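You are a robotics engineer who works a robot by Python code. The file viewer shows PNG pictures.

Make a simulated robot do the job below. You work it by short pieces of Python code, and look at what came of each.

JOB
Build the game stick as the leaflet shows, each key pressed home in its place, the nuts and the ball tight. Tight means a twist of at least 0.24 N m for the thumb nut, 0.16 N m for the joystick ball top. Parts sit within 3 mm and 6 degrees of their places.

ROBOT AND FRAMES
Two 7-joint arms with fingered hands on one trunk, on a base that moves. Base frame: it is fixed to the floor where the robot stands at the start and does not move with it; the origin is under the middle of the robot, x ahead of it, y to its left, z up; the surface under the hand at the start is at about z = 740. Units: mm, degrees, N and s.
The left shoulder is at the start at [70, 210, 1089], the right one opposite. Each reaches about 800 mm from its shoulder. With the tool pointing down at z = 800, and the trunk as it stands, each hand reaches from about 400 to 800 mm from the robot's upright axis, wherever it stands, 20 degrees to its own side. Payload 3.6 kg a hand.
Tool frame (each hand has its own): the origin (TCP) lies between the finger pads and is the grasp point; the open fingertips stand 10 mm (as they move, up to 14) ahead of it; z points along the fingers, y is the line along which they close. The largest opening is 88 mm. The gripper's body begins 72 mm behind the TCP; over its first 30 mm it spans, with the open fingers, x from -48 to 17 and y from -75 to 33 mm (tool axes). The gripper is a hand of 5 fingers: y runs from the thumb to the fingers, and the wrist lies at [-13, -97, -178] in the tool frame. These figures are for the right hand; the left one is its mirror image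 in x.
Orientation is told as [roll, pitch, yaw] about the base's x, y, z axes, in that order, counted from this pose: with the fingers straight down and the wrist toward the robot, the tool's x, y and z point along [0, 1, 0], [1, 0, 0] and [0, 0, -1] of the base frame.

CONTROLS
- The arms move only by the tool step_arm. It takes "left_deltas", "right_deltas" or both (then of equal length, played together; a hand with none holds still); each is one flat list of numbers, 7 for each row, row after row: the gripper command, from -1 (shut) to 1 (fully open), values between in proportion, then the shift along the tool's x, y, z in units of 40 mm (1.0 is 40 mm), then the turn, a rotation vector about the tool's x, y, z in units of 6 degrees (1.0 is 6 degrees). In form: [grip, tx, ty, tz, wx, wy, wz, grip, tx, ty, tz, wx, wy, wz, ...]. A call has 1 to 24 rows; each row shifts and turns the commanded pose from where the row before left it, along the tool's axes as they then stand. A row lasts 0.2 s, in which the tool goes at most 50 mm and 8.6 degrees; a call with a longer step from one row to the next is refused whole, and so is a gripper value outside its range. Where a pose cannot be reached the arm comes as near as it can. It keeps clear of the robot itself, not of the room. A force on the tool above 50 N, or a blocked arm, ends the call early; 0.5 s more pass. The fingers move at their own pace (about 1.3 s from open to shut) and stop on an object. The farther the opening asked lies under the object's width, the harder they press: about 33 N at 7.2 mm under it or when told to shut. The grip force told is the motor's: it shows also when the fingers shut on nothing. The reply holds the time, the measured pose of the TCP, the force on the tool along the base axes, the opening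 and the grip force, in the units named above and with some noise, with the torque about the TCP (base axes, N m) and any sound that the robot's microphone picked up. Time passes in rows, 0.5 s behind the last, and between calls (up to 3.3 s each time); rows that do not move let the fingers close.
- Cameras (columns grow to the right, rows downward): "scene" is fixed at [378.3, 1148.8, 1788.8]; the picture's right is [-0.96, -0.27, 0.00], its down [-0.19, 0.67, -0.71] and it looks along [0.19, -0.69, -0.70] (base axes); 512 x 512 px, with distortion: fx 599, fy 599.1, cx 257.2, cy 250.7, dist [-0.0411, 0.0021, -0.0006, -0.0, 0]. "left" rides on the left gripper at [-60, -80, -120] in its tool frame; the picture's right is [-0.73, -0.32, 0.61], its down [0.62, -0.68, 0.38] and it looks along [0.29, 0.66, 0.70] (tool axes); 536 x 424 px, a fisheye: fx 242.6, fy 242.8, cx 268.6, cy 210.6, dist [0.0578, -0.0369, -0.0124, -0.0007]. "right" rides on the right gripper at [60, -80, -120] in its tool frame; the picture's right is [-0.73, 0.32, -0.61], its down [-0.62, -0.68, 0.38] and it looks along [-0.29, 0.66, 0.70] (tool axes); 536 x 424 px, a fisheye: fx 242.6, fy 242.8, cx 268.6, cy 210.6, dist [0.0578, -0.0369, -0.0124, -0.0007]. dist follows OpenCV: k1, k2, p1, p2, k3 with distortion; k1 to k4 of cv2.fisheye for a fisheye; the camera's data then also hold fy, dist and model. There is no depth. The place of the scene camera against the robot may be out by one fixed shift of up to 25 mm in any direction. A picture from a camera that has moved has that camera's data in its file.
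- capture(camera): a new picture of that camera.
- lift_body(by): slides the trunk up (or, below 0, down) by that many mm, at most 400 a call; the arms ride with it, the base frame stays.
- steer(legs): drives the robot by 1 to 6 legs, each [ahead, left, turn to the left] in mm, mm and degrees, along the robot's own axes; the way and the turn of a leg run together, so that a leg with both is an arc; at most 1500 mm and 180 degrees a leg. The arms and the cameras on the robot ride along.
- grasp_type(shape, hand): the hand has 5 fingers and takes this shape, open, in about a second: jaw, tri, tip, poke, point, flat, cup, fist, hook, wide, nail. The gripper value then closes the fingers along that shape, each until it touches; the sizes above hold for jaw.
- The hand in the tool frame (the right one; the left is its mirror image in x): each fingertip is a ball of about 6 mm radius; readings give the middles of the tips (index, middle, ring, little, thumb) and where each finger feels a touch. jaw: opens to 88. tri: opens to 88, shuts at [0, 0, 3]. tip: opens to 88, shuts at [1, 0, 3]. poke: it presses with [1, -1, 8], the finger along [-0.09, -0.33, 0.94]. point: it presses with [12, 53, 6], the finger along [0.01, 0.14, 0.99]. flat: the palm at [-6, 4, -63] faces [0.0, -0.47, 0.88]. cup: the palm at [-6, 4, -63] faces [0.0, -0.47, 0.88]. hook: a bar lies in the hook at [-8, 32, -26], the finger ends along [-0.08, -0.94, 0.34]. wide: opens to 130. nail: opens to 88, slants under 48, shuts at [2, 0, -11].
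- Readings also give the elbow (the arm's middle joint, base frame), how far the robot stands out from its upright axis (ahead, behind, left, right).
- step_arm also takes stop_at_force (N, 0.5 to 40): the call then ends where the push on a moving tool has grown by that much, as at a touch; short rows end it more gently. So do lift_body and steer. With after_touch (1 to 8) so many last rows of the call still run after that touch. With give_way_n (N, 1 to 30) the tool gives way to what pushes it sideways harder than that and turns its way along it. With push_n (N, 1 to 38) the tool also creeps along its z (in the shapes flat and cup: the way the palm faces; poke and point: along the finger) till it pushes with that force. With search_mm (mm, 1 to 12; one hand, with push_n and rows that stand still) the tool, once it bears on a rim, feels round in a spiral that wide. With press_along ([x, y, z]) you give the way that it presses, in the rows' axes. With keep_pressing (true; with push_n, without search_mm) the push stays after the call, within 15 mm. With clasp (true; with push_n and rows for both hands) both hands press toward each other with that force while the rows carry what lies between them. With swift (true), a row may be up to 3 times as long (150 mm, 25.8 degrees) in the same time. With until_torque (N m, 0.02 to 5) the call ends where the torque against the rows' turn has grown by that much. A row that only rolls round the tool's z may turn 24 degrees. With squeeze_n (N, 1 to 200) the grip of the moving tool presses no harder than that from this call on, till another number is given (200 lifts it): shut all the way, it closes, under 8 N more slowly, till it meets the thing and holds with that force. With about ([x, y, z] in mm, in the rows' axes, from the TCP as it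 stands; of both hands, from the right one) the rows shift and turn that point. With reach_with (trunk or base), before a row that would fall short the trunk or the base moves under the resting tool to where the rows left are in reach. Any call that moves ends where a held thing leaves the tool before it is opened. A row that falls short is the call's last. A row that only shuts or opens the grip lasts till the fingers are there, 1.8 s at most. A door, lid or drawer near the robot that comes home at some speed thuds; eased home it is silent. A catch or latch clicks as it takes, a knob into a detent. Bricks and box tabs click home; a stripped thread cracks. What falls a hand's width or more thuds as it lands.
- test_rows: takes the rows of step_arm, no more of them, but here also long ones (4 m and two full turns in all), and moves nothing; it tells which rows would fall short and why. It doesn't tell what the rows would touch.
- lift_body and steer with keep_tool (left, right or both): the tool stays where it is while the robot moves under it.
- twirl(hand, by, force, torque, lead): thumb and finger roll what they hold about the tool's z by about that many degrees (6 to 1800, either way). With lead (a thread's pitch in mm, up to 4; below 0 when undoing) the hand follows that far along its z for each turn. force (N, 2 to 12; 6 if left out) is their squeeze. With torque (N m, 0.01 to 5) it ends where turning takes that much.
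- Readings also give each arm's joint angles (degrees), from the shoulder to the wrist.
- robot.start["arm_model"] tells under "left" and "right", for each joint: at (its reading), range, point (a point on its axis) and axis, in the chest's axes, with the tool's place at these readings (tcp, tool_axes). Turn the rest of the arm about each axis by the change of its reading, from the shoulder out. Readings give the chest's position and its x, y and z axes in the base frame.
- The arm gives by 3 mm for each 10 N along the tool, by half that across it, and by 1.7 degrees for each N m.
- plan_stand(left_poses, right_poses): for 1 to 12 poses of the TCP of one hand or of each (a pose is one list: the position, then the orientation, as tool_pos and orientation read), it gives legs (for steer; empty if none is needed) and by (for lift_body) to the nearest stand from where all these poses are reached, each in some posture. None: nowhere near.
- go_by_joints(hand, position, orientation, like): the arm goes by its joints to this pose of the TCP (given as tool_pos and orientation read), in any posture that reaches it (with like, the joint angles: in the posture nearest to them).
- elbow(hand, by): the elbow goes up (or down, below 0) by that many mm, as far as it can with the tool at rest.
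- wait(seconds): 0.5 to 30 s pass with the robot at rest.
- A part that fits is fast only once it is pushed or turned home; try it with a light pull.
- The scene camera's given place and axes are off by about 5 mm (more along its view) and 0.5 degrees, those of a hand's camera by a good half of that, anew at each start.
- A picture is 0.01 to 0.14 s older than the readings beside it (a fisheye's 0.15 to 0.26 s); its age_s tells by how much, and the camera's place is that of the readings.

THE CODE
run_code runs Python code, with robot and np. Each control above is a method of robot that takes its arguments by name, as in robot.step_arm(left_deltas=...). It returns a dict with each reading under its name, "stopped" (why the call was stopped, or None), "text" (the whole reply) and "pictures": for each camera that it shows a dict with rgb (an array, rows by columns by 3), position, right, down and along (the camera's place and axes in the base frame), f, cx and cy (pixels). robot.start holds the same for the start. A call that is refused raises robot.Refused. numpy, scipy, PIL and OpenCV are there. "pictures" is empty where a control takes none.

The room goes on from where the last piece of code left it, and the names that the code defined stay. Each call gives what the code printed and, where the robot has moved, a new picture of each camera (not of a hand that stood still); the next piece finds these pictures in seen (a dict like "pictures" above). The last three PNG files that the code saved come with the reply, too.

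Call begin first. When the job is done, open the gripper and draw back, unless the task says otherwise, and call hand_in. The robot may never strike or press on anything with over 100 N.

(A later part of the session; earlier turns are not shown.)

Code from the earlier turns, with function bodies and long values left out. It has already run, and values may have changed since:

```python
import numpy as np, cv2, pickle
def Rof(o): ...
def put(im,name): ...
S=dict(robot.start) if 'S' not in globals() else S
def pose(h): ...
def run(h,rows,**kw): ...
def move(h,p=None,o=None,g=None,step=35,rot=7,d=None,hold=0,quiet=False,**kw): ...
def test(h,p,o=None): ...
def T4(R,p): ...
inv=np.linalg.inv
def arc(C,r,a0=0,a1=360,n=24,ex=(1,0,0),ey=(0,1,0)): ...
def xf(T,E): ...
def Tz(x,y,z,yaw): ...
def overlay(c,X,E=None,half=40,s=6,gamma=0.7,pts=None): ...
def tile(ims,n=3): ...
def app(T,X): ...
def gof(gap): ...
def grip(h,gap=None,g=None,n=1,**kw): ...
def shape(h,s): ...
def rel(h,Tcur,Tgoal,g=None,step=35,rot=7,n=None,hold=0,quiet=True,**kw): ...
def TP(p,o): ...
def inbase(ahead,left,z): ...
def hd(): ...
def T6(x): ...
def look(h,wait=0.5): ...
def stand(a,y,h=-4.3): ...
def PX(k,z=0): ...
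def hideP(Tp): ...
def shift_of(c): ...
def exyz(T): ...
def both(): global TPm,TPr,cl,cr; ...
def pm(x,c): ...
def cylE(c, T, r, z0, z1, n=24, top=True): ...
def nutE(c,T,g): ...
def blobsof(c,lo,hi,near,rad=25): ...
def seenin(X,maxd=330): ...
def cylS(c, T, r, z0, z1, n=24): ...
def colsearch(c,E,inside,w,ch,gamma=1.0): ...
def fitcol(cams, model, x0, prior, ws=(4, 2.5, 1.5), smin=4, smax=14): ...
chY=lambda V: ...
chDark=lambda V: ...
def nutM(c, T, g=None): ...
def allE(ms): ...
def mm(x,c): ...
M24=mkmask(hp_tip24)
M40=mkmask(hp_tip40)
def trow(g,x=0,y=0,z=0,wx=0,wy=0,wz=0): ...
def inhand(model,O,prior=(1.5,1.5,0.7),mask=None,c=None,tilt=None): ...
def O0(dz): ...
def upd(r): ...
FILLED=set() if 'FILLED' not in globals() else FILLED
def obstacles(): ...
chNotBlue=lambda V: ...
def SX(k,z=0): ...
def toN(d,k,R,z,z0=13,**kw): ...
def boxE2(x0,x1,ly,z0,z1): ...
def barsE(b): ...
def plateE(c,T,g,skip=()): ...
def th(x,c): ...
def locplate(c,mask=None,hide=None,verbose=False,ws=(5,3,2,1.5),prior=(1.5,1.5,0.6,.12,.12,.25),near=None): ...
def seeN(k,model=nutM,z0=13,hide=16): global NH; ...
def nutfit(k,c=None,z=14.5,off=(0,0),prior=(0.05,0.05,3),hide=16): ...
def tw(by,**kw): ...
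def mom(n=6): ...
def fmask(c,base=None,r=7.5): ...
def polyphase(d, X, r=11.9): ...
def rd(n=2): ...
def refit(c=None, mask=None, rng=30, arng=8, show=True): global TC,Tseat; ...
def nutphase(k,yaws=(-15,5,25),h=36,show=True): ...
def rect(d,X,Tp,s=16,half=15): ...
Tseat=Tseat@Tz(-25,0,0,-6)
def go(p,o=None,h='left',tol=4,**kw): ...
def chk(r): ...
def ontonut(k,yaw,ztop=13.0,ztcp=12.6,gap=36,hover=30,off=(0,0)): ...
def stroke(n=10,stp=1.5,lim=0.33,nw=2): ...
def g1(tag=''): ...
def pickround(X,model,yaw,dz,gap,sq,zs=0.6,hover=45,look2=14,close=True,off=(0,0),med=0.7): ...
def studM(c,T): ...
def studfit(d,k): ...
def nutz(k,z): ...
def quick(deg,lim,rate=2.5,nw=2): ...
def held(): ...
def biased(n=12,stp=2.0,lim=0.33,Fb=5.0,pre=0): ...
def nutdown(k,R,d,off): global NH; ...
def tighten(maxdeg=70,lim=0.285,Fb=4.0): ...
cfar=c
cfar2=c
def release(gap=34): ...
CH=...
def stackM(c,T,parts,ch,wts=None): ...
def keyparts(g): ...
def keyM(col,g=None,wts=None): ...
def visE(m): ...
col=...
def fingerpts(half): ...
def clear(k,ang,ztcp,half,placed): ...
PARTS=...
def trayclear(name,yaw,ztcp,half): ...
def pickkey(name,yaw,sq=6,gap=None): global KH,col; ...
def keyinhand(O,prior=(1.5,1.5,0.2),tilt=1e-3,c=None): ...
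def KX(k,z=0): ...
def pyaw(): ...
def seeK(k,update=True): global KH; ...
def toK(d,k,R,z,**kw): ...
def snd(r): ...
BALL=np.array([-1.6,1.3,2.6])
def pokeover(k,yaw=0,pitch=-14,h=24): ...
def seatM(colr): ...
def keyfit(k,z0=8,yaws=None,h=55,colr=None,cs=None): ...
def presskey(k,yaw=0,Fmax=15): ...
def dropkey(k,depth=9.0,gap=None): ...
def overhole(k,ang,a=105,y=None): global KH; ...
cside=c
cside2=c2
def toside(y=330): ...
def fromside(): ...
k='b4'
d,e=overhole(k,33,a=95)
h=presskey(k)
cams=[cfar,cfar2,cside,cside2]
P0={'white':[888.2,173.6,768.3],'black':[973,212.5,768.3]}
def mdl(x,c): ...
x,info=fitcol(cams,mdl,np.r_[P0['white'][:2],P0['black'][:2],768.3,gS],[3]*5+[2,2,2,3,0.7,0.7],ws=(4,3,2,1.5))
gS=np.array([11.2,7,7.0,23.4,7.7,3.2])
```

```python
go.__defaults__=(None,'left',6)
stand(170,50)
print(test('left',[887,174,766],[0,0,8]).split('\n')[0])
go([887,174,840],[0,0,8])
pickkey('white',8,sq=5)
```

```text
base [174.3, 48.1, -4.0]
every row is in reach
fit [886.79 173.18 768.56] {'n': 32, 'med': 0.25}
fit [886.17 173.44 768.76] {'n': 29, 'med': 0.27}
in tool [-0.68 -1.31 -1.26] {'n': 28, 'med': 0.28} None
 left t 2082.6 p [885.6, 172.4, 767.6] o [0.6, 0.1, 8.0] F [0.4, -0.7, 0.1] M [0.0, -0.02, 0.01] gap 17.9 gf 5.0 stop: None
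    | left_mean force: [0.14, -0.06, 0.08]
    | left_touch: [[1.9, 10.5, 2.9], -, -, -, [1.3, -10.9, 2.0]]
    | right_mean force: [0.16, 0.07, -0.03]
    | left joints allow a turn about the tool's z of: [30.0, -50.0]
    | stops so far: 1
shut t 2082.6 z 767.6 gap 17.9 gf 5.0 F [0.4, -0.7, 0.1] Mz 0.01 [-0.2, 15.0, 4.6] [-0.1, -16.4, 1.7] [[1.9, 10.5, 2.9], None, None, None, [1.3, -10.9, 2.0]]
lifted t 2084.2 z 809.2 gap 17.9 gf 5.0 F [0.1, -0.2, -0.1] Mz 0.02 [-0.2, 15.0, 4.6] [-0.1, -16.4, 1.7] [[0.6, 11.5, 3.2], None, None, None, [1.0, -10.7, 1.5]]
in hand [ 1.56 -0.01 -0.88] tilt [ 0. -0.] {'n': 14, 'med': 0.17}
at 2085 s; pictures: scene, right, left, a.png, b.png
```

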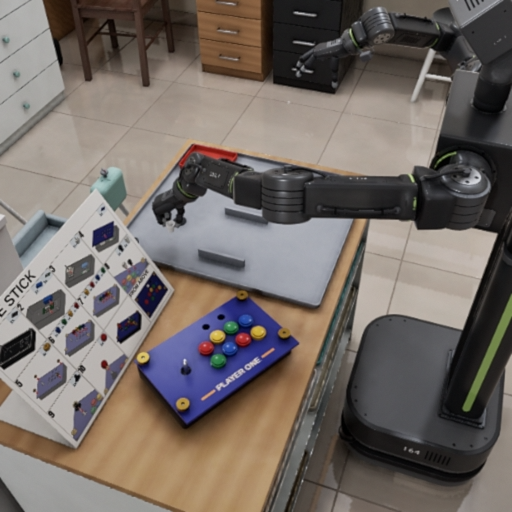

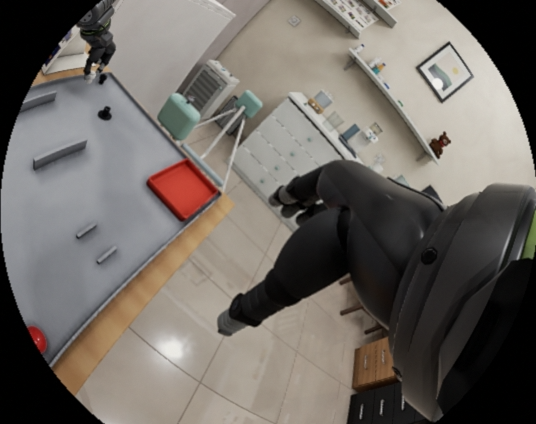

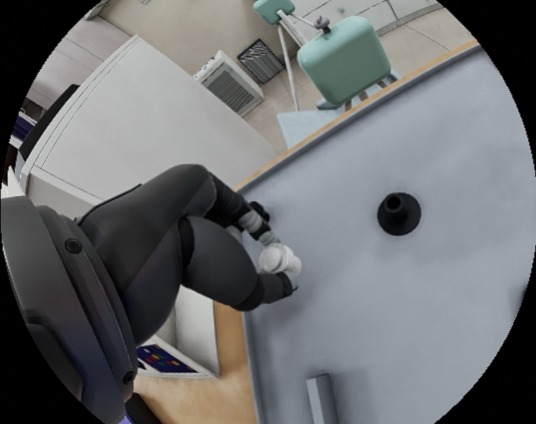

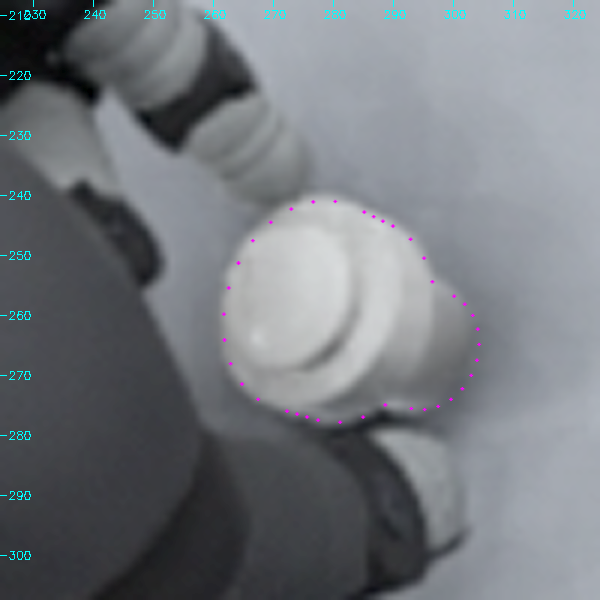

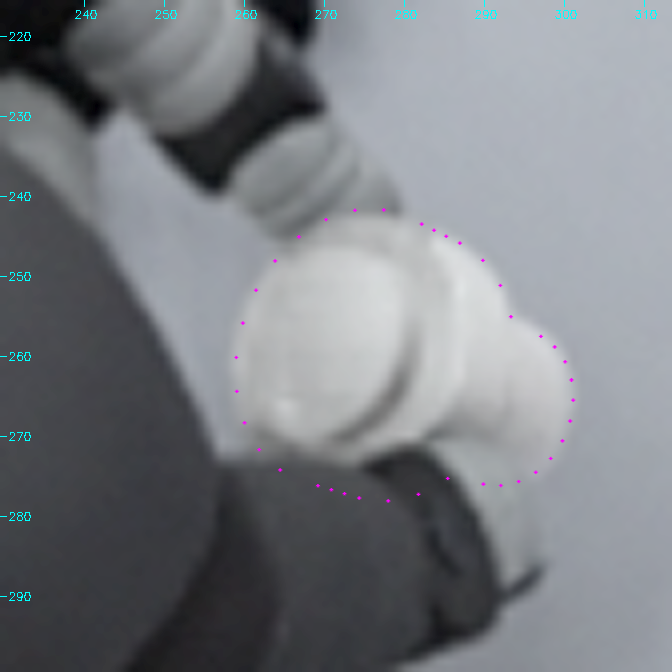

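```python
open('lib27.py','a').write('''
def overhole2(k,ang,a=105,y=None):
    global KH
    y=KX(k)[1]-150 if y is None else y
    go(inbase(490,130,915),[0,0,hd()+pyaw()+ang+4]); stand(a,y)
    R=Rof([0,0,pyaw()+ang]); go(KX(k,75),R)
    d,e=seeK(k)
    if np.abs(d['x'][:2]).max()>2.5: refit(mask=M24,rng=8,arng=2,show=False); d,e=seeK(k)
    chk(toK(d,k,R,15,step=14)); d,e=seeK(k)
    for i in range(3):
        chk(toK(d,k,R,3,step=6,stop_at_force=3)); d,e=seeK(k,update=False)
        if np.hypot(*e[:2])<0.5: break
    put(overlay(d,KX(k,8),np.concatenate([d['E'],visE(keyM(col)(d,d['T']@KH))]),half=45,s=7),'b.png')
    return d,e
''');exec(open('lib27.py').read())
go([860,165,870],[0,0,8])
k='s1'; d,e=overhole2(k,50,a=115); g1()
```

```text
base [132.4, 295.6, -4.3]
in hand [ 2.1  -0.23 -0.88] tilt [ 0. -0.] {'n': 13, 'med': 0.21}
   err (bottom) [-1.62  0.58 52.88] loc [ 0.23 -0.37  0.09 -0.   -0.01 -0.01] [0.05, -0.27, -0.25]
in hand [ 1.61 -0.26 -0.88] tilt [ 0. -0.] {'n': 15, 'med': 0.17}
   err (bottom) [ 0.42  0.33 14.81] loc [ 0.88  0.31  0.31 -0.01 -0.   -0.04] [-0.18, 0.13, 0.13]
   err (bottom) [-0.11  0.52  3.11] loc [-0.68 -0.75  0.08 -0.01 -0.   -0.02] [0.1, -0.06, -0.17]
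   err (bottom) [ 0.39 -0.07  3.12] loc [ 0.4   0.17 -0.02 -0.01 -0.01 -0.01] [0.29, -0.69, 0.09]
 t 2095.9 z 820.2 gap 15.0 gf 4.3 F [0.0, 1.1, 0.3] Mz -0.03 [-0.2, 15.0, 4.6] [1.0, -16.0, 3.3] [[1.6, 11.2, 4.4], None, None, None, [1.4, -10.7, 3.0]]
at 2096 s; pictures: scene, right, left, b.png
```

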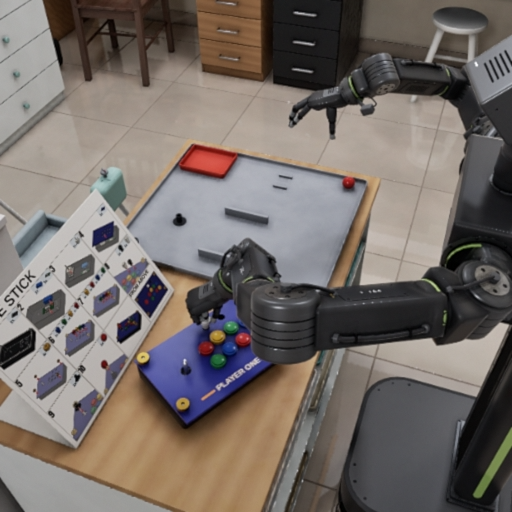

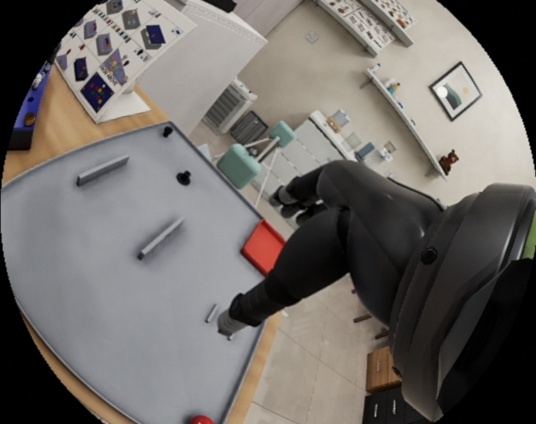

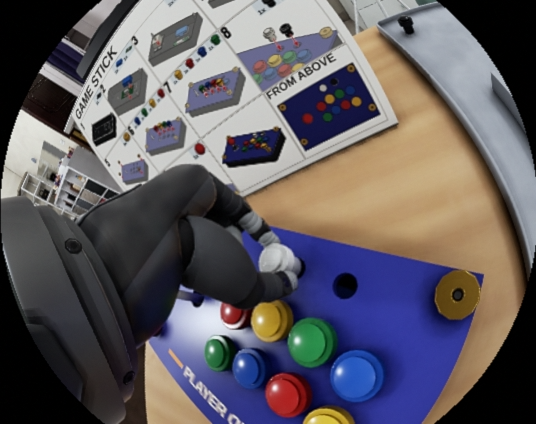

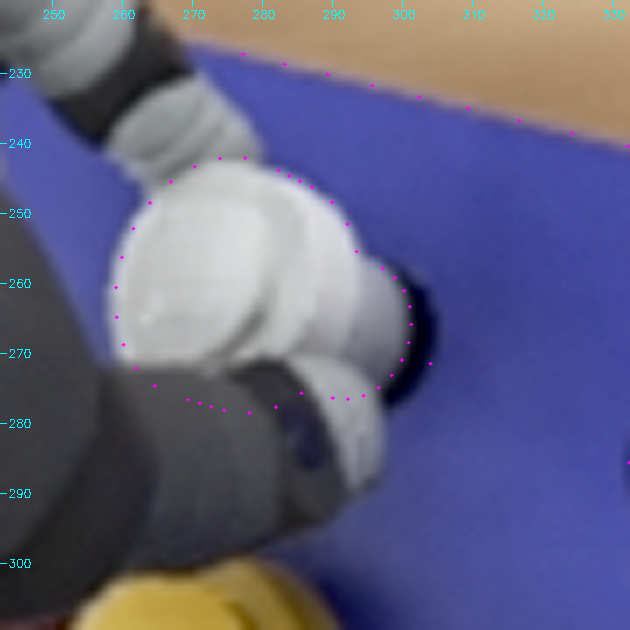

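```python
dropkey(k,depth=e[2]+6.5)
x,cs=keyfit(k,9,(0,))
```

```text
lower stopped in row 8 (left hand): the force on the tool changed by as much as was asked; the commanded pose now lies on the row's line, as far along as the tool got [0.2, -0.2, 1.1] []
   err (bottom) [ 0.64 -0.49 -4.03] loc [-0.19 -0.2   0.27 -0.01 -0.   -0.02] [0.67, -0.42, 0.4]
open [0.5, -0.9, 0.8] [] None
s1 collar top [-0.04 -0.08 19.29] {'n': 25, 'med': 0.33}
at 2104 s; pictures: scene, left, a.png
```

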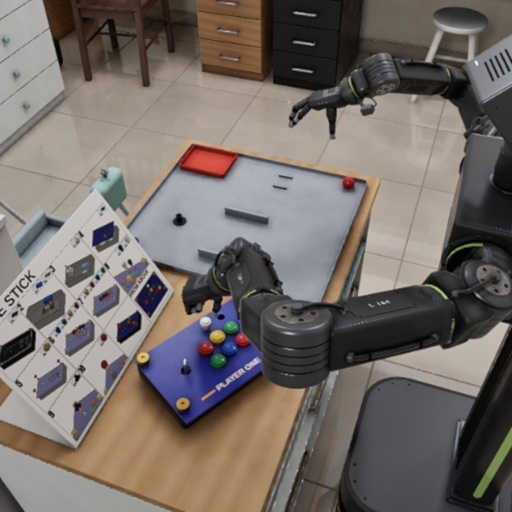

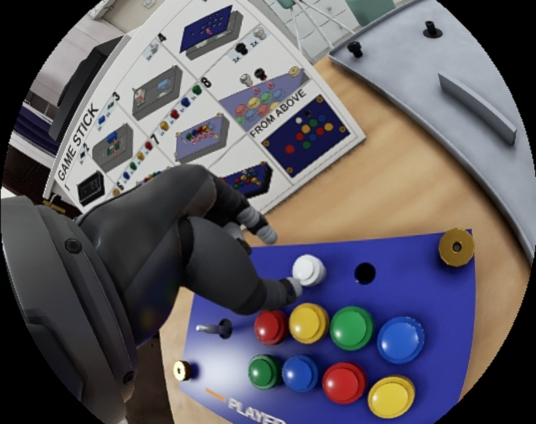

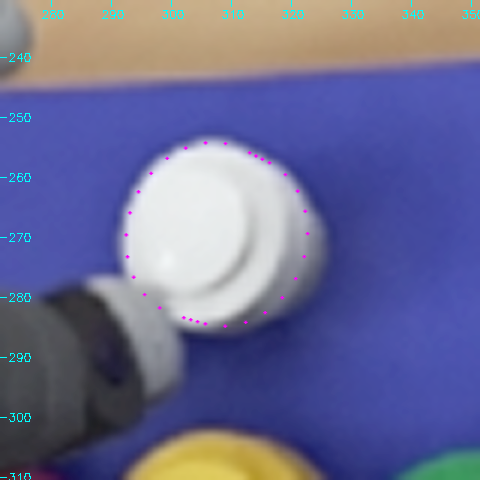

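```python
cs=[]
for yaw in (-30,5,45):
    go(KX(k,50),[0,0,yaw],g=gof(44),hold=1); c=look('left'); cs.append(locplate(c,fmask(c),[(KX(k,z),14) for z in (2,10,19)]))
def upM(z): return lambda c,T: stackM(c,T,[(gS[0]+0.3,-gS[1],0),(7.9,-z,-gS[1]),(gS[4],0,gS[5])],CH['white'])
x,info=fitcol(cs,lambda x,c:upM(19.3)(c,Tseat@Tz(*PX(k),0)@T6([x[0],x[1],x[2]-19.3,x[3],x[4],0])@Tz(0,0,19.3,0)),[0,0,19.3,0,0],[1,1,2,4,4],ws=(4,2.5,1.5)); print(x,info)
Tk=Tseat@Tz(*PX(k),0)@T6([x[0],x[1],x[2]-19.3,x[3],x[4],0])@Tz(0,0,19.3,0); print('top',app(inv(Tseat),Tk[:3,3])-PX(k))
put(tile([overlay(d,KX(k,12),np.concatenate([visE(upM(19.3)(d,Tk)),xf(Tseat,arc(PX(k),8.28,n=24))]),half=26,s=10) for d in cs]),'a.png')
```

```text
[ 0.04 -0.39 19.23 -0.84 -0.97] {'n': 80, 'med': 0.12}
top [-0.29 -0.11 19.22]
at 2110 s; pictures: scene, left, a.png
```

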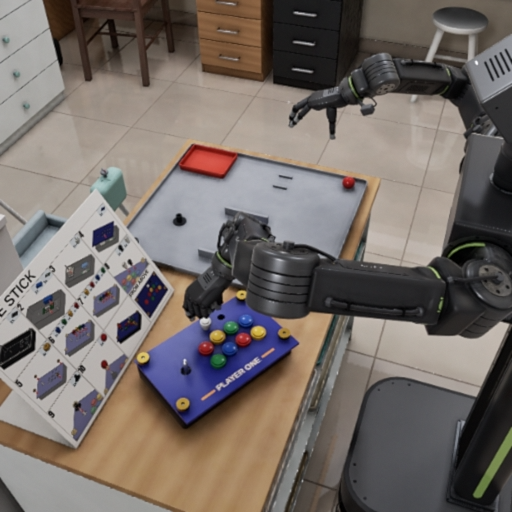

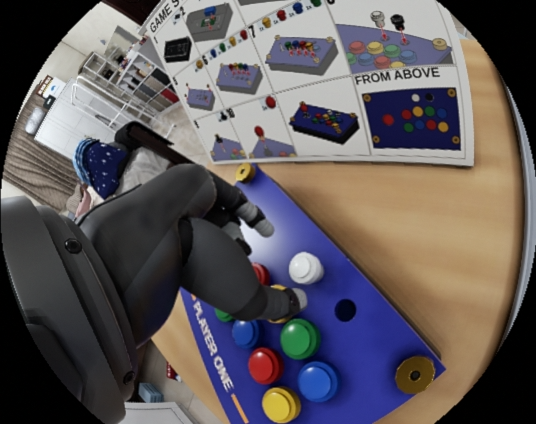

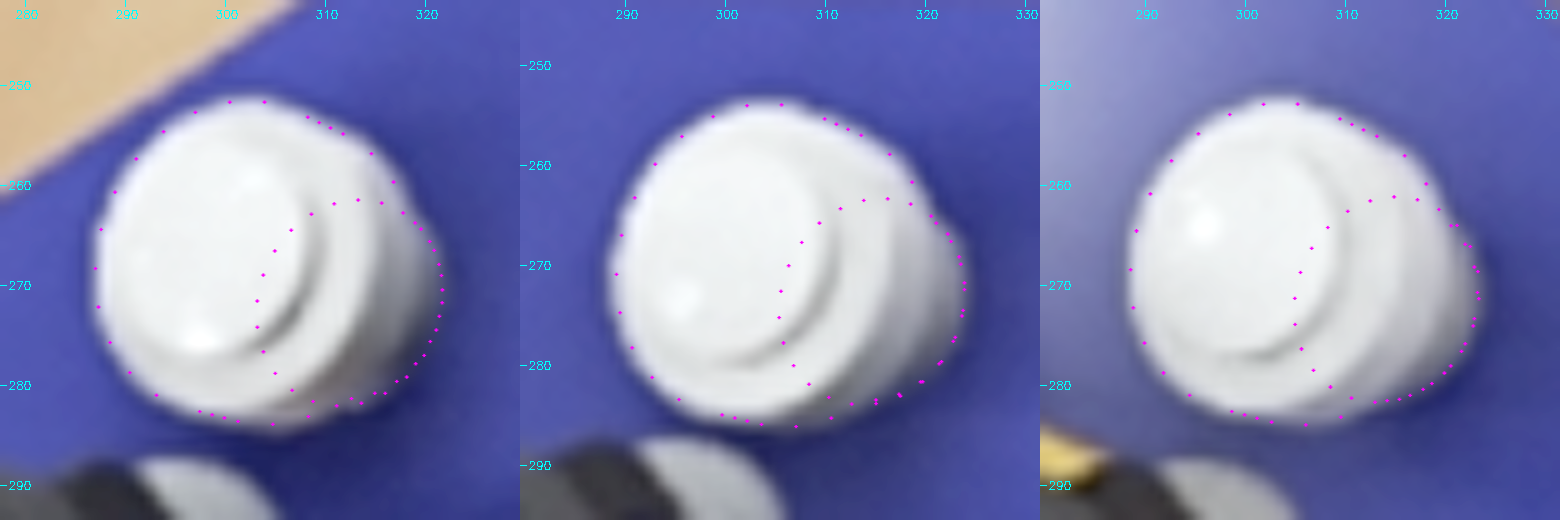

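```python
open('lib27.py','a').write('''
def ballz(r): return app(TP(r['left_tool_pos'],r['left_orientation']),r['left_fingertips'][0])[2]-795
def wiggle(k,ztop,yaw=0):
    go(KX(k,60),[0,0,yaw]); shape('left','poke'); grip('left',g=-1,squeeze_n=200)
    pokeover(k,yaw,h=ztop+4+6+4); R=pose('left')[1]
    def step(d):
        r=run('left',[trow(-1,*(np.array(d,float)@R))],stop_at_force=8); F=r['left_contact_force']; print(np.round(d,1),'ball z %.1f'%ballz(r),F,snd(r),r['stopped'] or ''); return r,F
    for i in range(14):
        r,F=step([0,0,-0.8])
        if F[2]>2.2: break
    else: return True
    pos=np.zeros(2)
    for rad in (0.7,1.3):
        for a in range(0,360,90):
            p=rad*np.array([np.cos(np.radians(a+rad*60)),np.sin(np.radians(a+rad*60))]); r,F=step(list(p-pos)+[0]); pos=p
            if F[2]<1.0:
                r,F=step(list(-pos)+[-1.5]); pos=np.zeros(2)
                if F[2]<1.5: return True
    step(list(-pos)+[0]); return False
''');exec(open('lib27.py').read())
ok=wiggle(k,19.2); print(ok)
```

```text
[ 0.   0.  -0.8] ball z 31.9 [-0.5, 0.5, 0.3] [] 
[ 0.   0.  -0.8] ball z 32.6 [-0.4, 0.0, -0.1] [] 
[ 0.   0.  -0.8] ball z 31.7 [0.6, -0.5, 0.1] [] 
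[ 0.   0.  -0.8] ball z 31.5 [0.3, 0.5, -0.5] [] 
[ 0.   0.  -0.8] ball z 29.8 [0.6, -0.2, 1.6] [] 
[ 0.   0.  -0.8] ball z 29.2 [0.2, -0.8, 3.4] [] 
[0.5 0.5 0. ] ball z 29.3 [-0.4, -0.2, 3.6] [] 
[-1.   0.1  0. ] ball z 29.7 [-0.6, -0.7, 2.6] [] 
[-0.1 -1.   0. ] ball z 29.6 [0.4, 0.6, 1.9] [] 
[ 1.  -0.1  0. ] ball z 30.7 [0.7, -0.1, 2.5] [] 
[-0.2  1.8  0. ] ball z 31.0 [-0.2, -0.7, 1.8] [] 
[-1.5 -1.   0. ] ball z 30.9 [0.7, -0.6, 0.4] [] 
[ 1.3 -0.3 -1.5] ball z 29.0 [-0.9, -1.9, 2.1] [] 
[-0.3 -1.3  0. ] ball z 27.8 [0.7, 0.9, 0.6] [] 
[ 0.3  1.3 -1.5] ball z 27.5 [0.5, -0.4, 2.8] [] 
[ 1.3 -0.3  0. ] ball z 26.3 [-0.5, 0.0, 1.7] [] 
[-1.3  0.3  0. ] ball z 25.8 [0.0, 0.2, 1.4] [] 
False
at 2130 s; pictures: scene, left
```

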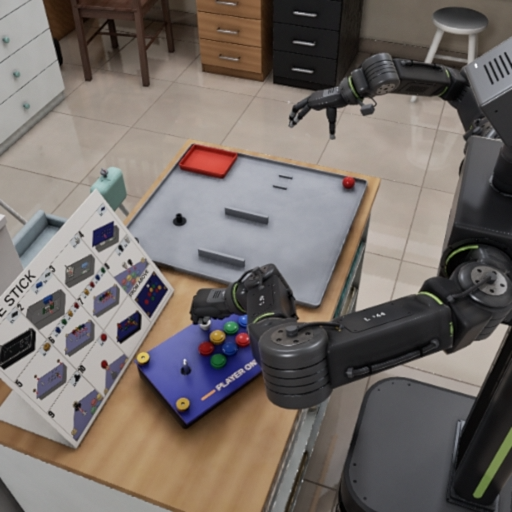

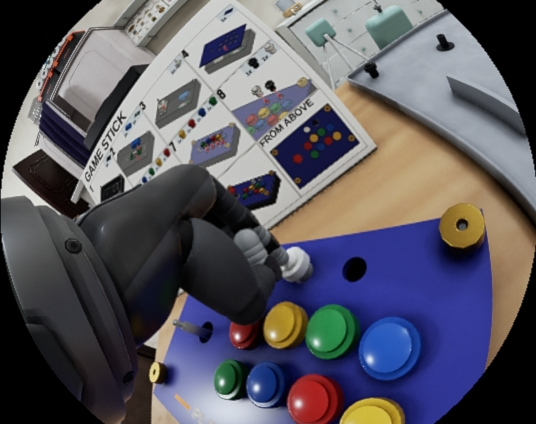

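```python
open('lib27.py','a').write('''
def pushon(k,Fmax=15,n=24):
    R=pose('left')[1]; heard=[]; log=[]
    for i in range(n):
        r=run('left',[trow(-1,*(np.array([0,0,-1.2])@R))],stop_at_force=12); F=r['left_contact_force']; heard+=snd(r); zb=ballz(r)
        log.append((round(float(zb),1),F[2])+tuple(snd(r)))
        if F[2]>(Fmax if heard else 24 if zb<21.5 else 10) or r['stopped'] or np.hypot(F[0],F[1])>6: break
    print('press',k,log,r['stopped'])
    r=move('left',d=[0,0,45],quiet=True,step=12); heard+=snd(r)
    shape('left','tip'); grip('left',40)
    if heard: FILLED.add(k)
    return heard
''');exec(open('lib27.py').read())
h=pushon(k); print(h)
x,cs=keyfit(k,9,(0,30))
```

```text
press s1 [(26.9, 2.0), (26.6, 2.4), (25.5, 4.3), (25.6, 8.4)] None
[]
s1 collar top [ 0.87 -0.04 15.62] {'n': 58, 'med': 0.33}
at 2142 s; pictures: scene, left, a.png
```

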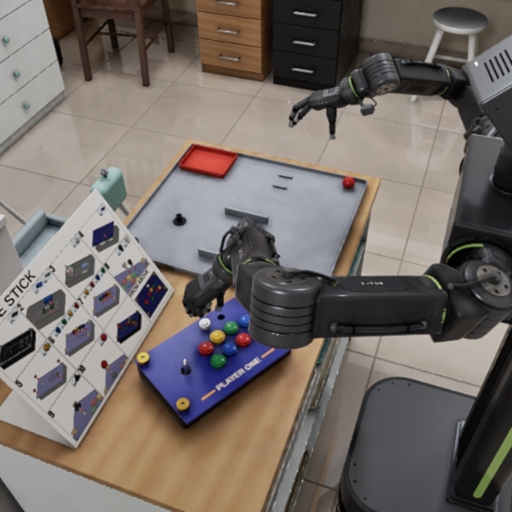

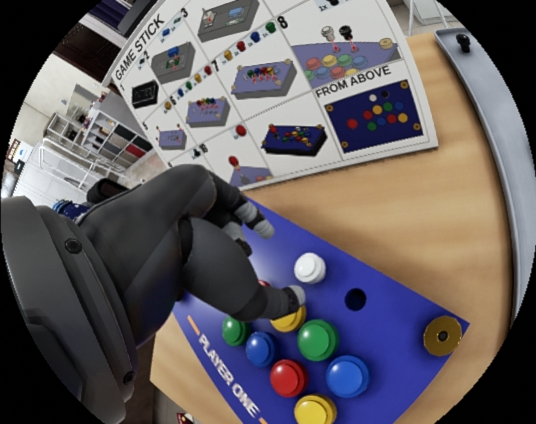

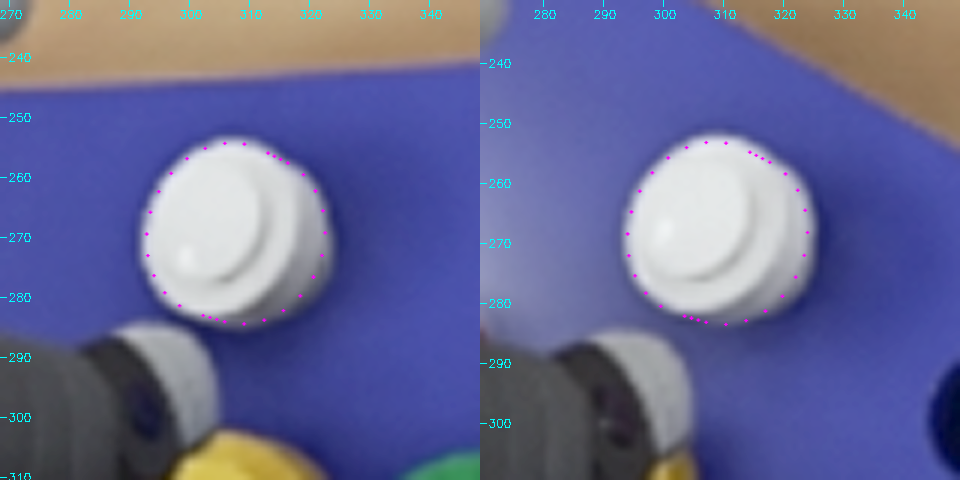

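```python
def keypose(k,z0,yaws=(-30,5,45),colr='white'):
    cs=[]
    for yaw in yaws:
        go(KX(k,48),[0,0,yaw],g=gof(44),hold=1); c=look('left'); cs.append(locplate(c,fmask(c),[(KX(k,z),14) for z in (2,10,z0)]))
    dr=0.3 if colr=='white' else -0.1
    def M(c,T):
        m=stackM(c,T,[(gS[0]+dr,-gS[1],0),(7.9,-z0,-gS[1]),(gS[4],0,gS[5])],CH[colr]); return m
    def TT(x): return Tseat@Tz(*PX(k),0)@T6([x[0],x[1],-2,x[3],x[4],0])@Tz(0,0,x[2]+2,0)
    x,info=fitcol(cs,lambda x,c:M(c,TT(x)),[0,0,z0,0,0],[0.4,0.4,2,8,8],ws=(4,2.5,1.5,1.2)); print(x,info)
    print('top',app(inv(Tseat),TT(x)[:3,3])-PX(k))
    put(tile([overlay(d,KX(k,12),visE(M(d,TT(x))),half=26,s=10) for d in cs]),'a.png'); return x,cs
x,cs=keypose(k,15.6)
```

```text
[ 0.01  0.14 14.44 -3.6   4.66] {'n': 87, 'med': 0.18}
top [ 1.34  1.17 14.35]
at 2149 s; pictures: scene, left, a.png
```

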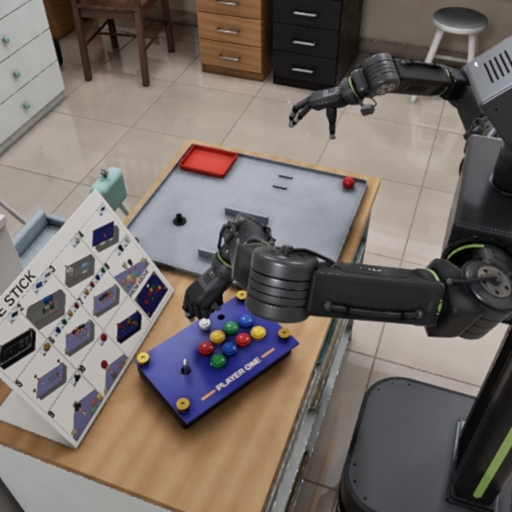

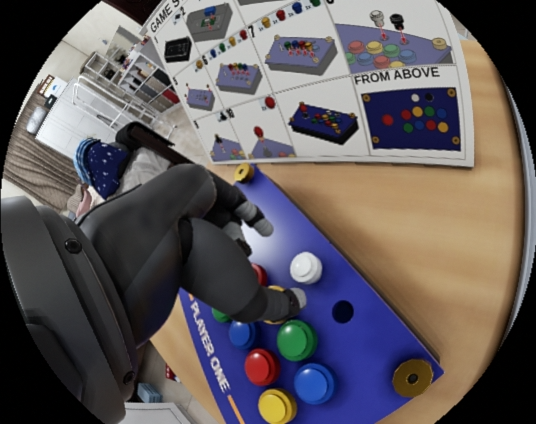

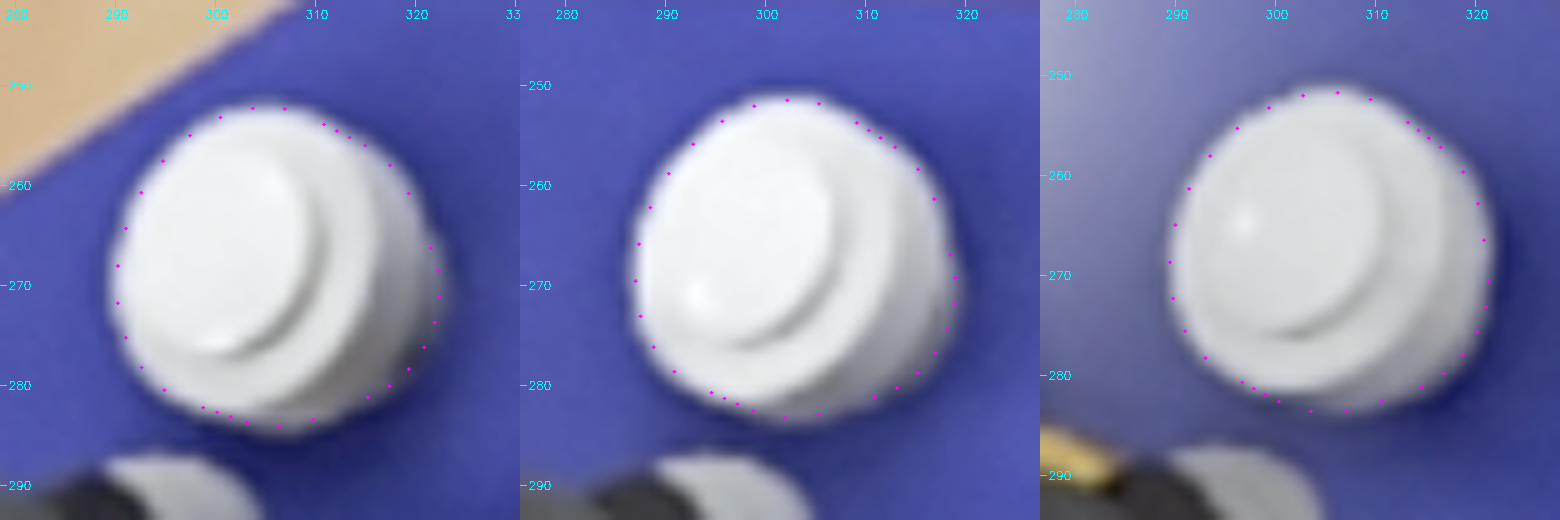

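```python
open('lib27.py','a').write('''
def softpush(k,ztop,off=(0,0),drag=(0,0),yaw=0,Fmax=15,n=34):
    go(KX(k,60),[0,0,yaw]); shape('left','poke'); grip('left',g=-1,squeeze_n=200)
    R=Rof([0,-14,yaw]); O=Tseat[:3,:3]@np.array([off[0],off[1],0.]); Dg=Tseat[:3,:3]@np.array([drag[0],drag[1],0.]); h=ztop+4+6+4
    go(KX(k,h+14)+O-R@BALL,R,hold=1)
    c=look('left'); d=locplate(c,cv2.dilate(M24,np.ones((15,15),np.uint8)),[(KX(k,6),15),(KX(k,ztop),15)],near=KX(k))
    chk(rel('left',d['T'],T4(R,KX(k,h)+O-R@BALL),step=8,stop_at_force=4))
    heard=[]; F=np.zeros(3); nd=0
    for i in range(n):
        dv=np.r_[np.clip(np.where(np.abs(F[:2])>1,F[:2],0)*0.25,-0.8,0.8),-1.0]
        if F[2]>1.8 and nd<2 and np.any(Dg): dv=Dg/2+[0,0,-0.2]; nd+=1
        r=run('left',[trow(-1,*(dv@R))],stop_at_force=12); F=np.array(r['left_contact_force']); heard+=snd(r); zb=ballz(r)
        print(np.round(dv,1),'ball z %.1f'%zb,F,r['left_fingertips'][0],snd(r),r['stopped'] or '')
        if F[2]>(Fmax if heard else 24 if zb<21.5 else 9) or r['stopped'] or np.hypot(F[0],F[1])>6: break
    r=move('left',d=[0,0,45],quiet=True,step=12); heard+=snd(r)
    shape('left','tip'); grip('left',40)
    if heard: FILLED.add(k)
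    return heard
''');exec(open('lib27.py').read())
h=softpush(k,14.5,off=(-1.5,-1.3),drag=(-1.8,-1.5)); print(h)
x,cs=keyfit(k,9,(0,30))
```

```text
[ 0.  0. -1.] ball z 30.1 [ 0.3 -0.1  0.4] [-2.1, 0.9, 1.7] [] 
[ 0.  0. -1.] ball z 26.6 [-0.3 -0.1  0.6] [-2.1, 0.9, 1.7] [] 
[ 0.  0. -1.] ball z 25.9 [ 1.4 -0.2  0.3] [-2.1, 0.9, 1.7] [] 
[ 0.4  0.  -1. ] ball z 25.6 [-0.9  0.6  0.7] [-2.1, 0.9, 1.7] [] 
[ 0.  0. -1.] ball z 25.5 [-0.3  0.5  3.7] [-2.1, 0.9, 1.7] [] 
[-1.2 -0.1 -0.2] ball z 24.6 [-1.   0.   2.9] [-2.1, 0.8, 2.8] [] 
[-1.2 -0.1 -0.2] ball z 24.6 [ 0.3 -0.8  4.2] [-2.1, 0.8, 2.8] [] 
[ 0.  0. -1.] ball z 24.5 [0.3 0.5 5.8] [-2.1, 0.8, 2.8] [] 
[ 0.  0. -1.] ball z 24.3 [-0.1 -1.5  6.3] [-2.1, 0.8, 2.8] [] 
[ 0.  -0.4 -1. ] ball z 24.3 [-0.5 -1.2  8.8] [-2.5, 0.5, 2.6] [] 
[ 0.  -0.3 -1. ] ball z 24.0 [ 0.5 -0.7 10.2] [-2.0, 0.0, 2.2] [] 
[]
s1 collar top [ 0.84 -0.25 13.56] {'n': 58, 'med': 0.31}
at 2171 s; pictures: scene, left, a.png
```

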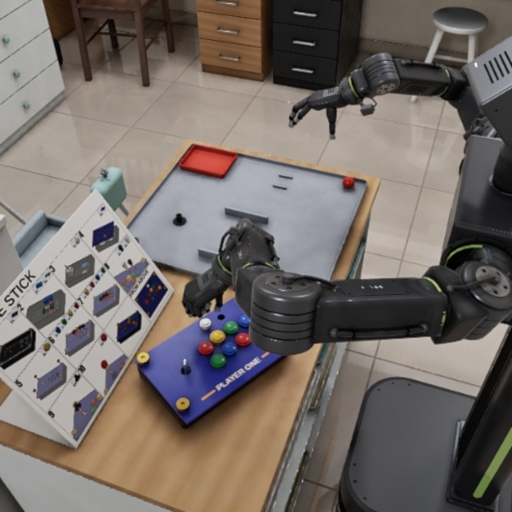

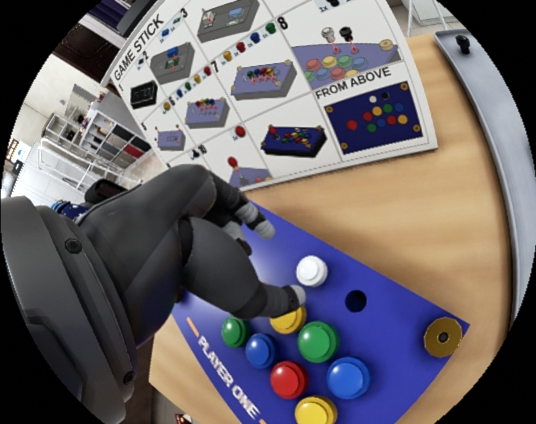

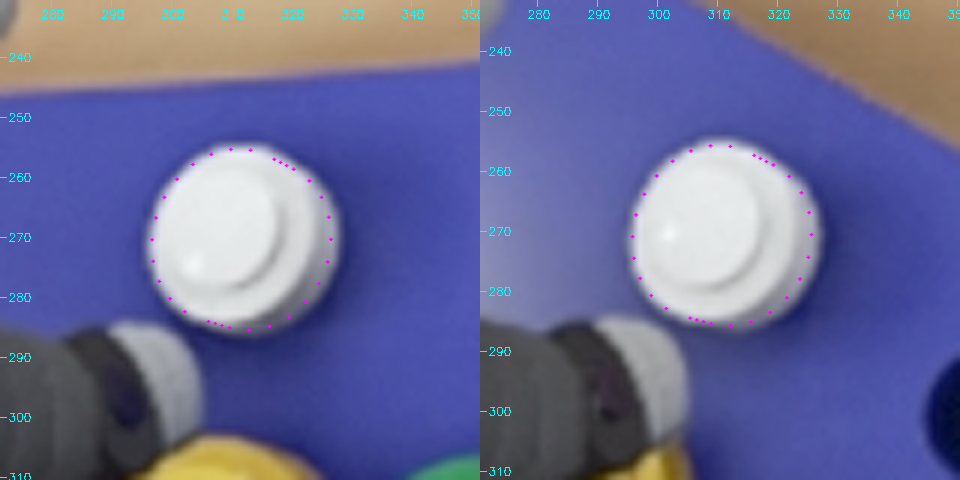

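```python
x,cs=keypose(k,13.5)
```

```text
[ 0.35  0.24 13.    3.6   2.63] {'n': 76, 'med': 0.19}
top [ 1.04 -0.7  12.95]
at 2179 s; pictures: scene, left, a.png
```

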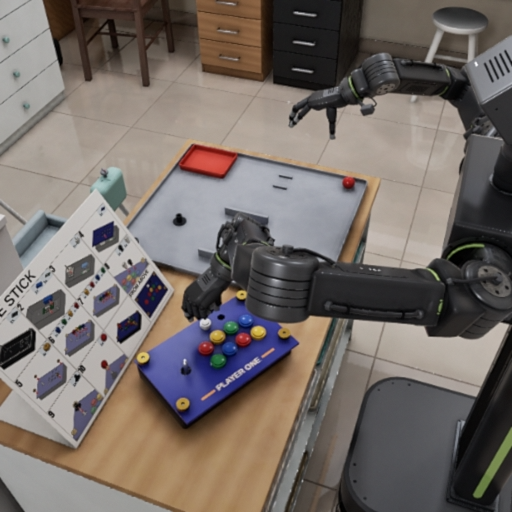

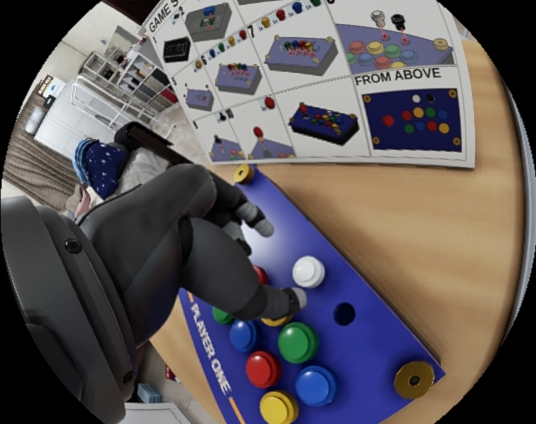

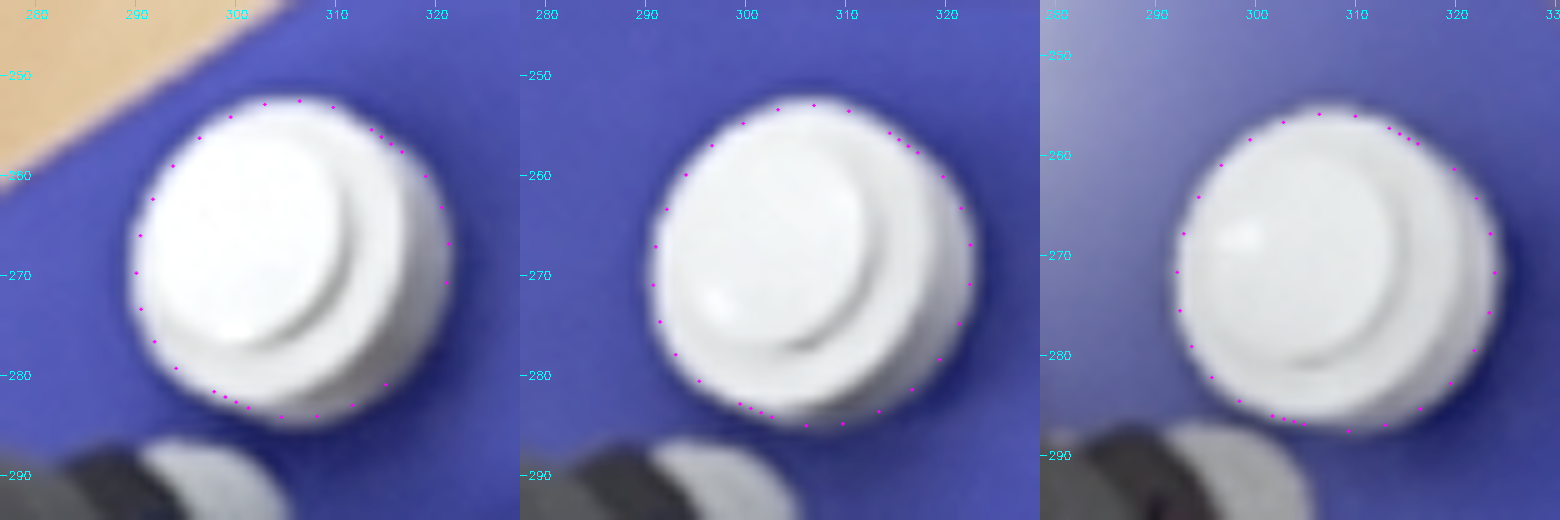

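```python
open('lib27.py','a').write('''
def fingeron(k,ztop,off=(0,0),yaw=0):
    go(KX(k,60),[0,0,yaw]); shape('left','poke'); grip('left',g=-1,squeeze_n=200)
    R=Rof([0,-14,yaw]); O=Tseat[:3,:3]@np.array([off[0],off[1],0.]); h=ztop+4+6+4
    go(KX(k,h+14)+O-R@BALL,R,hold=1)
    c=look('left'); d=locplate(c,cv2.dilate(M24,np.ones((15,15),np.uint8)),[(KX(k,6),15),(KX(k,ztop),15)],near=KX(k))
    chk(rel('left',d['T'],T4(R,KX(k,h)+O-R@BALL),step=8,stop_at_force=4))
    for i in range(14):
        r=run('left',[trow(-1,*(np.array([0,0,-1.0])@R))],stop_at_force=8)
        if r['left_contact_force'][2]>1.8: break
    print('touch at ball z %.1f'%ballz(r),r['left_contact_force'],S.get('left_touch'),snd(r)); return R
def circle(R,rad=2.2,push=4,n=8):
    P=[np.zeros(3)]+[rad*np.array([np.cos(a),np.sin(a),0]) for a in np.linspace(0,2*np.pi,n+1)]+[np.zeros(3)]
    rows=[trow(-1,*((q-p)@R)) for p,q in zip(P[:-1],P[1:])]+[trow(-1)]*2
    r=run('left',rows,push_n=push,press_along=list(map(float,np.array([0,0,-1.])@R)))
    print('ball z %.1f'%ballz(r),r['left_tool_pos'],r['left_contact_force'],S.get('left_touch'),snd(r),r['stopped']); return r
''');exec(open('lib27.py').read())
R=fingeron(k,13,off=(-0.5,0.5))
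c=look('left',0); put(overlay(c,KX(k,15),None,half=35,s=8,pts=[KX(k,17)]),'a.png')
for i in range(4):
    r=circle(R)
    if ballz(r)<21 or snd(r) or r['stopped']: break
```

```text
touch at ball z 23.9 [0.0, -0.3, 4.2] [[-4.1, 2.4, 8.7], None, None, None, None] []
ball z 23.8 [699.8, 442.4, 821.1] [-0.7, 0.3, 3.8] [[-3.8, 3.0, 8.0], None, None, None, None] [] None
ball z 22.7 [700.6, 443.0, 819.9] [0.5, -0.5, 4.1] [[-1.6, 3.6, 8.5], None, None, None, None] [] None
ball z 22.8 [700.6, 443.0, 820.0] [0.4, 0.9, 3.3] [[-2.1, 2.6, 8.0], None, None, None, None] [] None
ball z 22.7 [700.9, 443.0, 819.9] [0.6, 0.1, 3.6] [[-1.9, 3.2, 7.9], None, None, None, None] [] None
at 2200 s; pictures: scene, left, a.png
```

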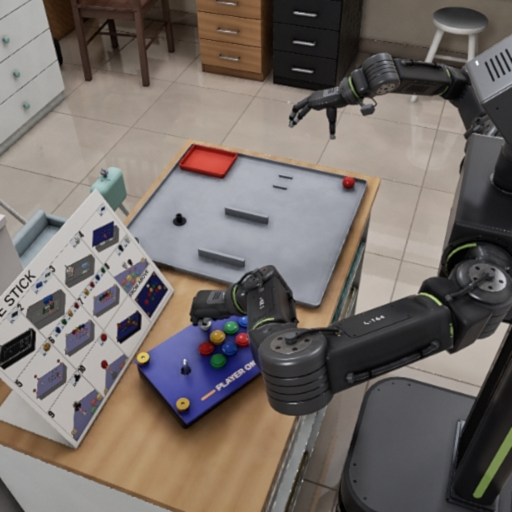

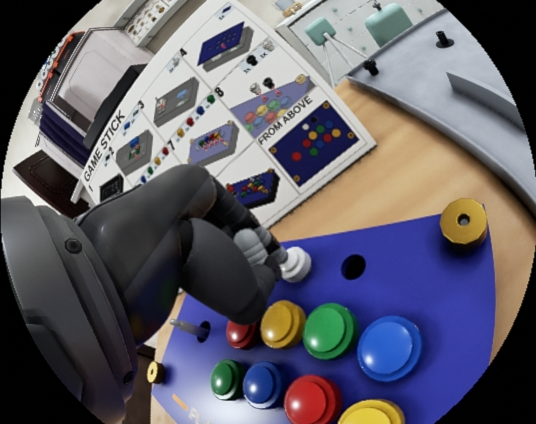

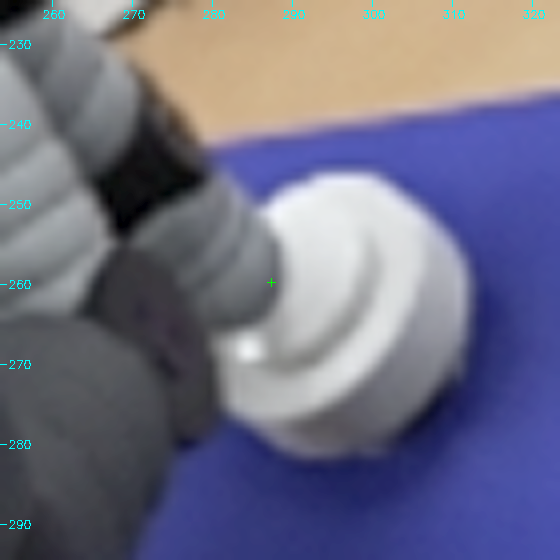

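```python
CPT=np.array([-2.2,3.0,8.1])
c=look('left'); d=locplate(c,cv2.dilate(M24,np.ones((15,15),np.uint8)),[(KX(k,6),15),(KX(k,12),15)],near=KX(k))
e=app(d['T'],CPT)-KX(k); print(e,d['x'])
r=run('left',[trow(-1,*(np.array([0,0,2.5])@R)),trow(-1,*(np.array([-e[0],-e[1],0])@R)),trow(-1,*(np.array([0,0,-1.5])@R))])
for i in range(3):
    r=circle(R,rad=3.8,push=5)
    if ballz(r)<20 or snd(r) or r['stopped']: break
c=look('left',0); put(overlay(c,KX(k,15),None,half=35,s=8,pts=[KX(k,15)]),'a.png')
```

```text
[ 3.12 -0.59 18.03] [ 0.64  0.59  0.24 -0.01 -0.01 -0.02]
ball z 22.8 [696.7, 442.9, 820.3] [0.0, -1.5, 5.6] [[-3.1, 6.5, 9.2], None, None, None, None] [] None
ball z 23.2 [697.7, 442.6, 820.6] [0.9, -1.6, 4.8] [[-3.2, 6.0, 9.6], None, None, None, None] [] None
ball z 23.1 [697.8, 442.5, 820.5] [-0.3, -1.3, 4.4] [[-3.9, 5.0, 9.4], None, None, None, None] [] None
at 2210 s; pictures: scene, left, a.png
```

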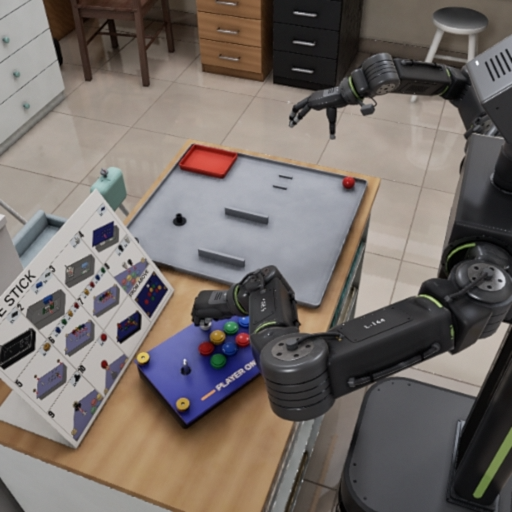

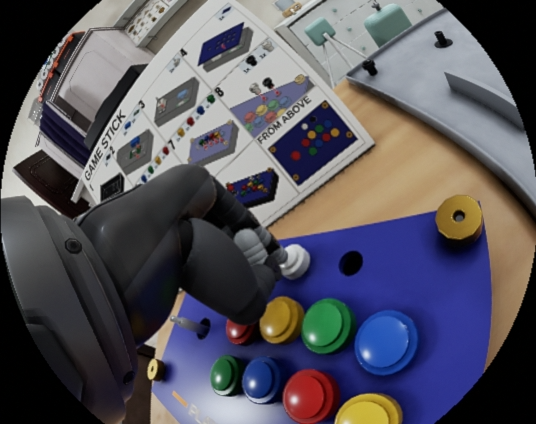

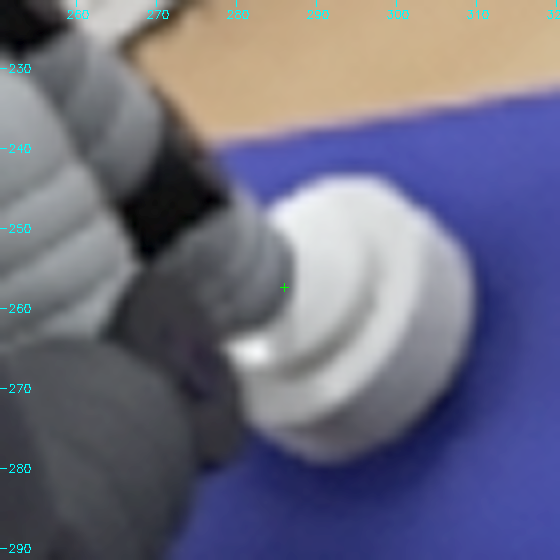

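```python
move('left',d=[0,0,40],quiet=True,step=12); shape('left','tip'); grip('left',44)
x,cs=keypose(k,12)
```

```text
[ 0.21  0.26 11.94  2.69  0.88] {'n': 75, 'med': 0.15}
top [ 0.42 -0.39 11.92]
at 2220 s; pictures: scene, left, a.png
```

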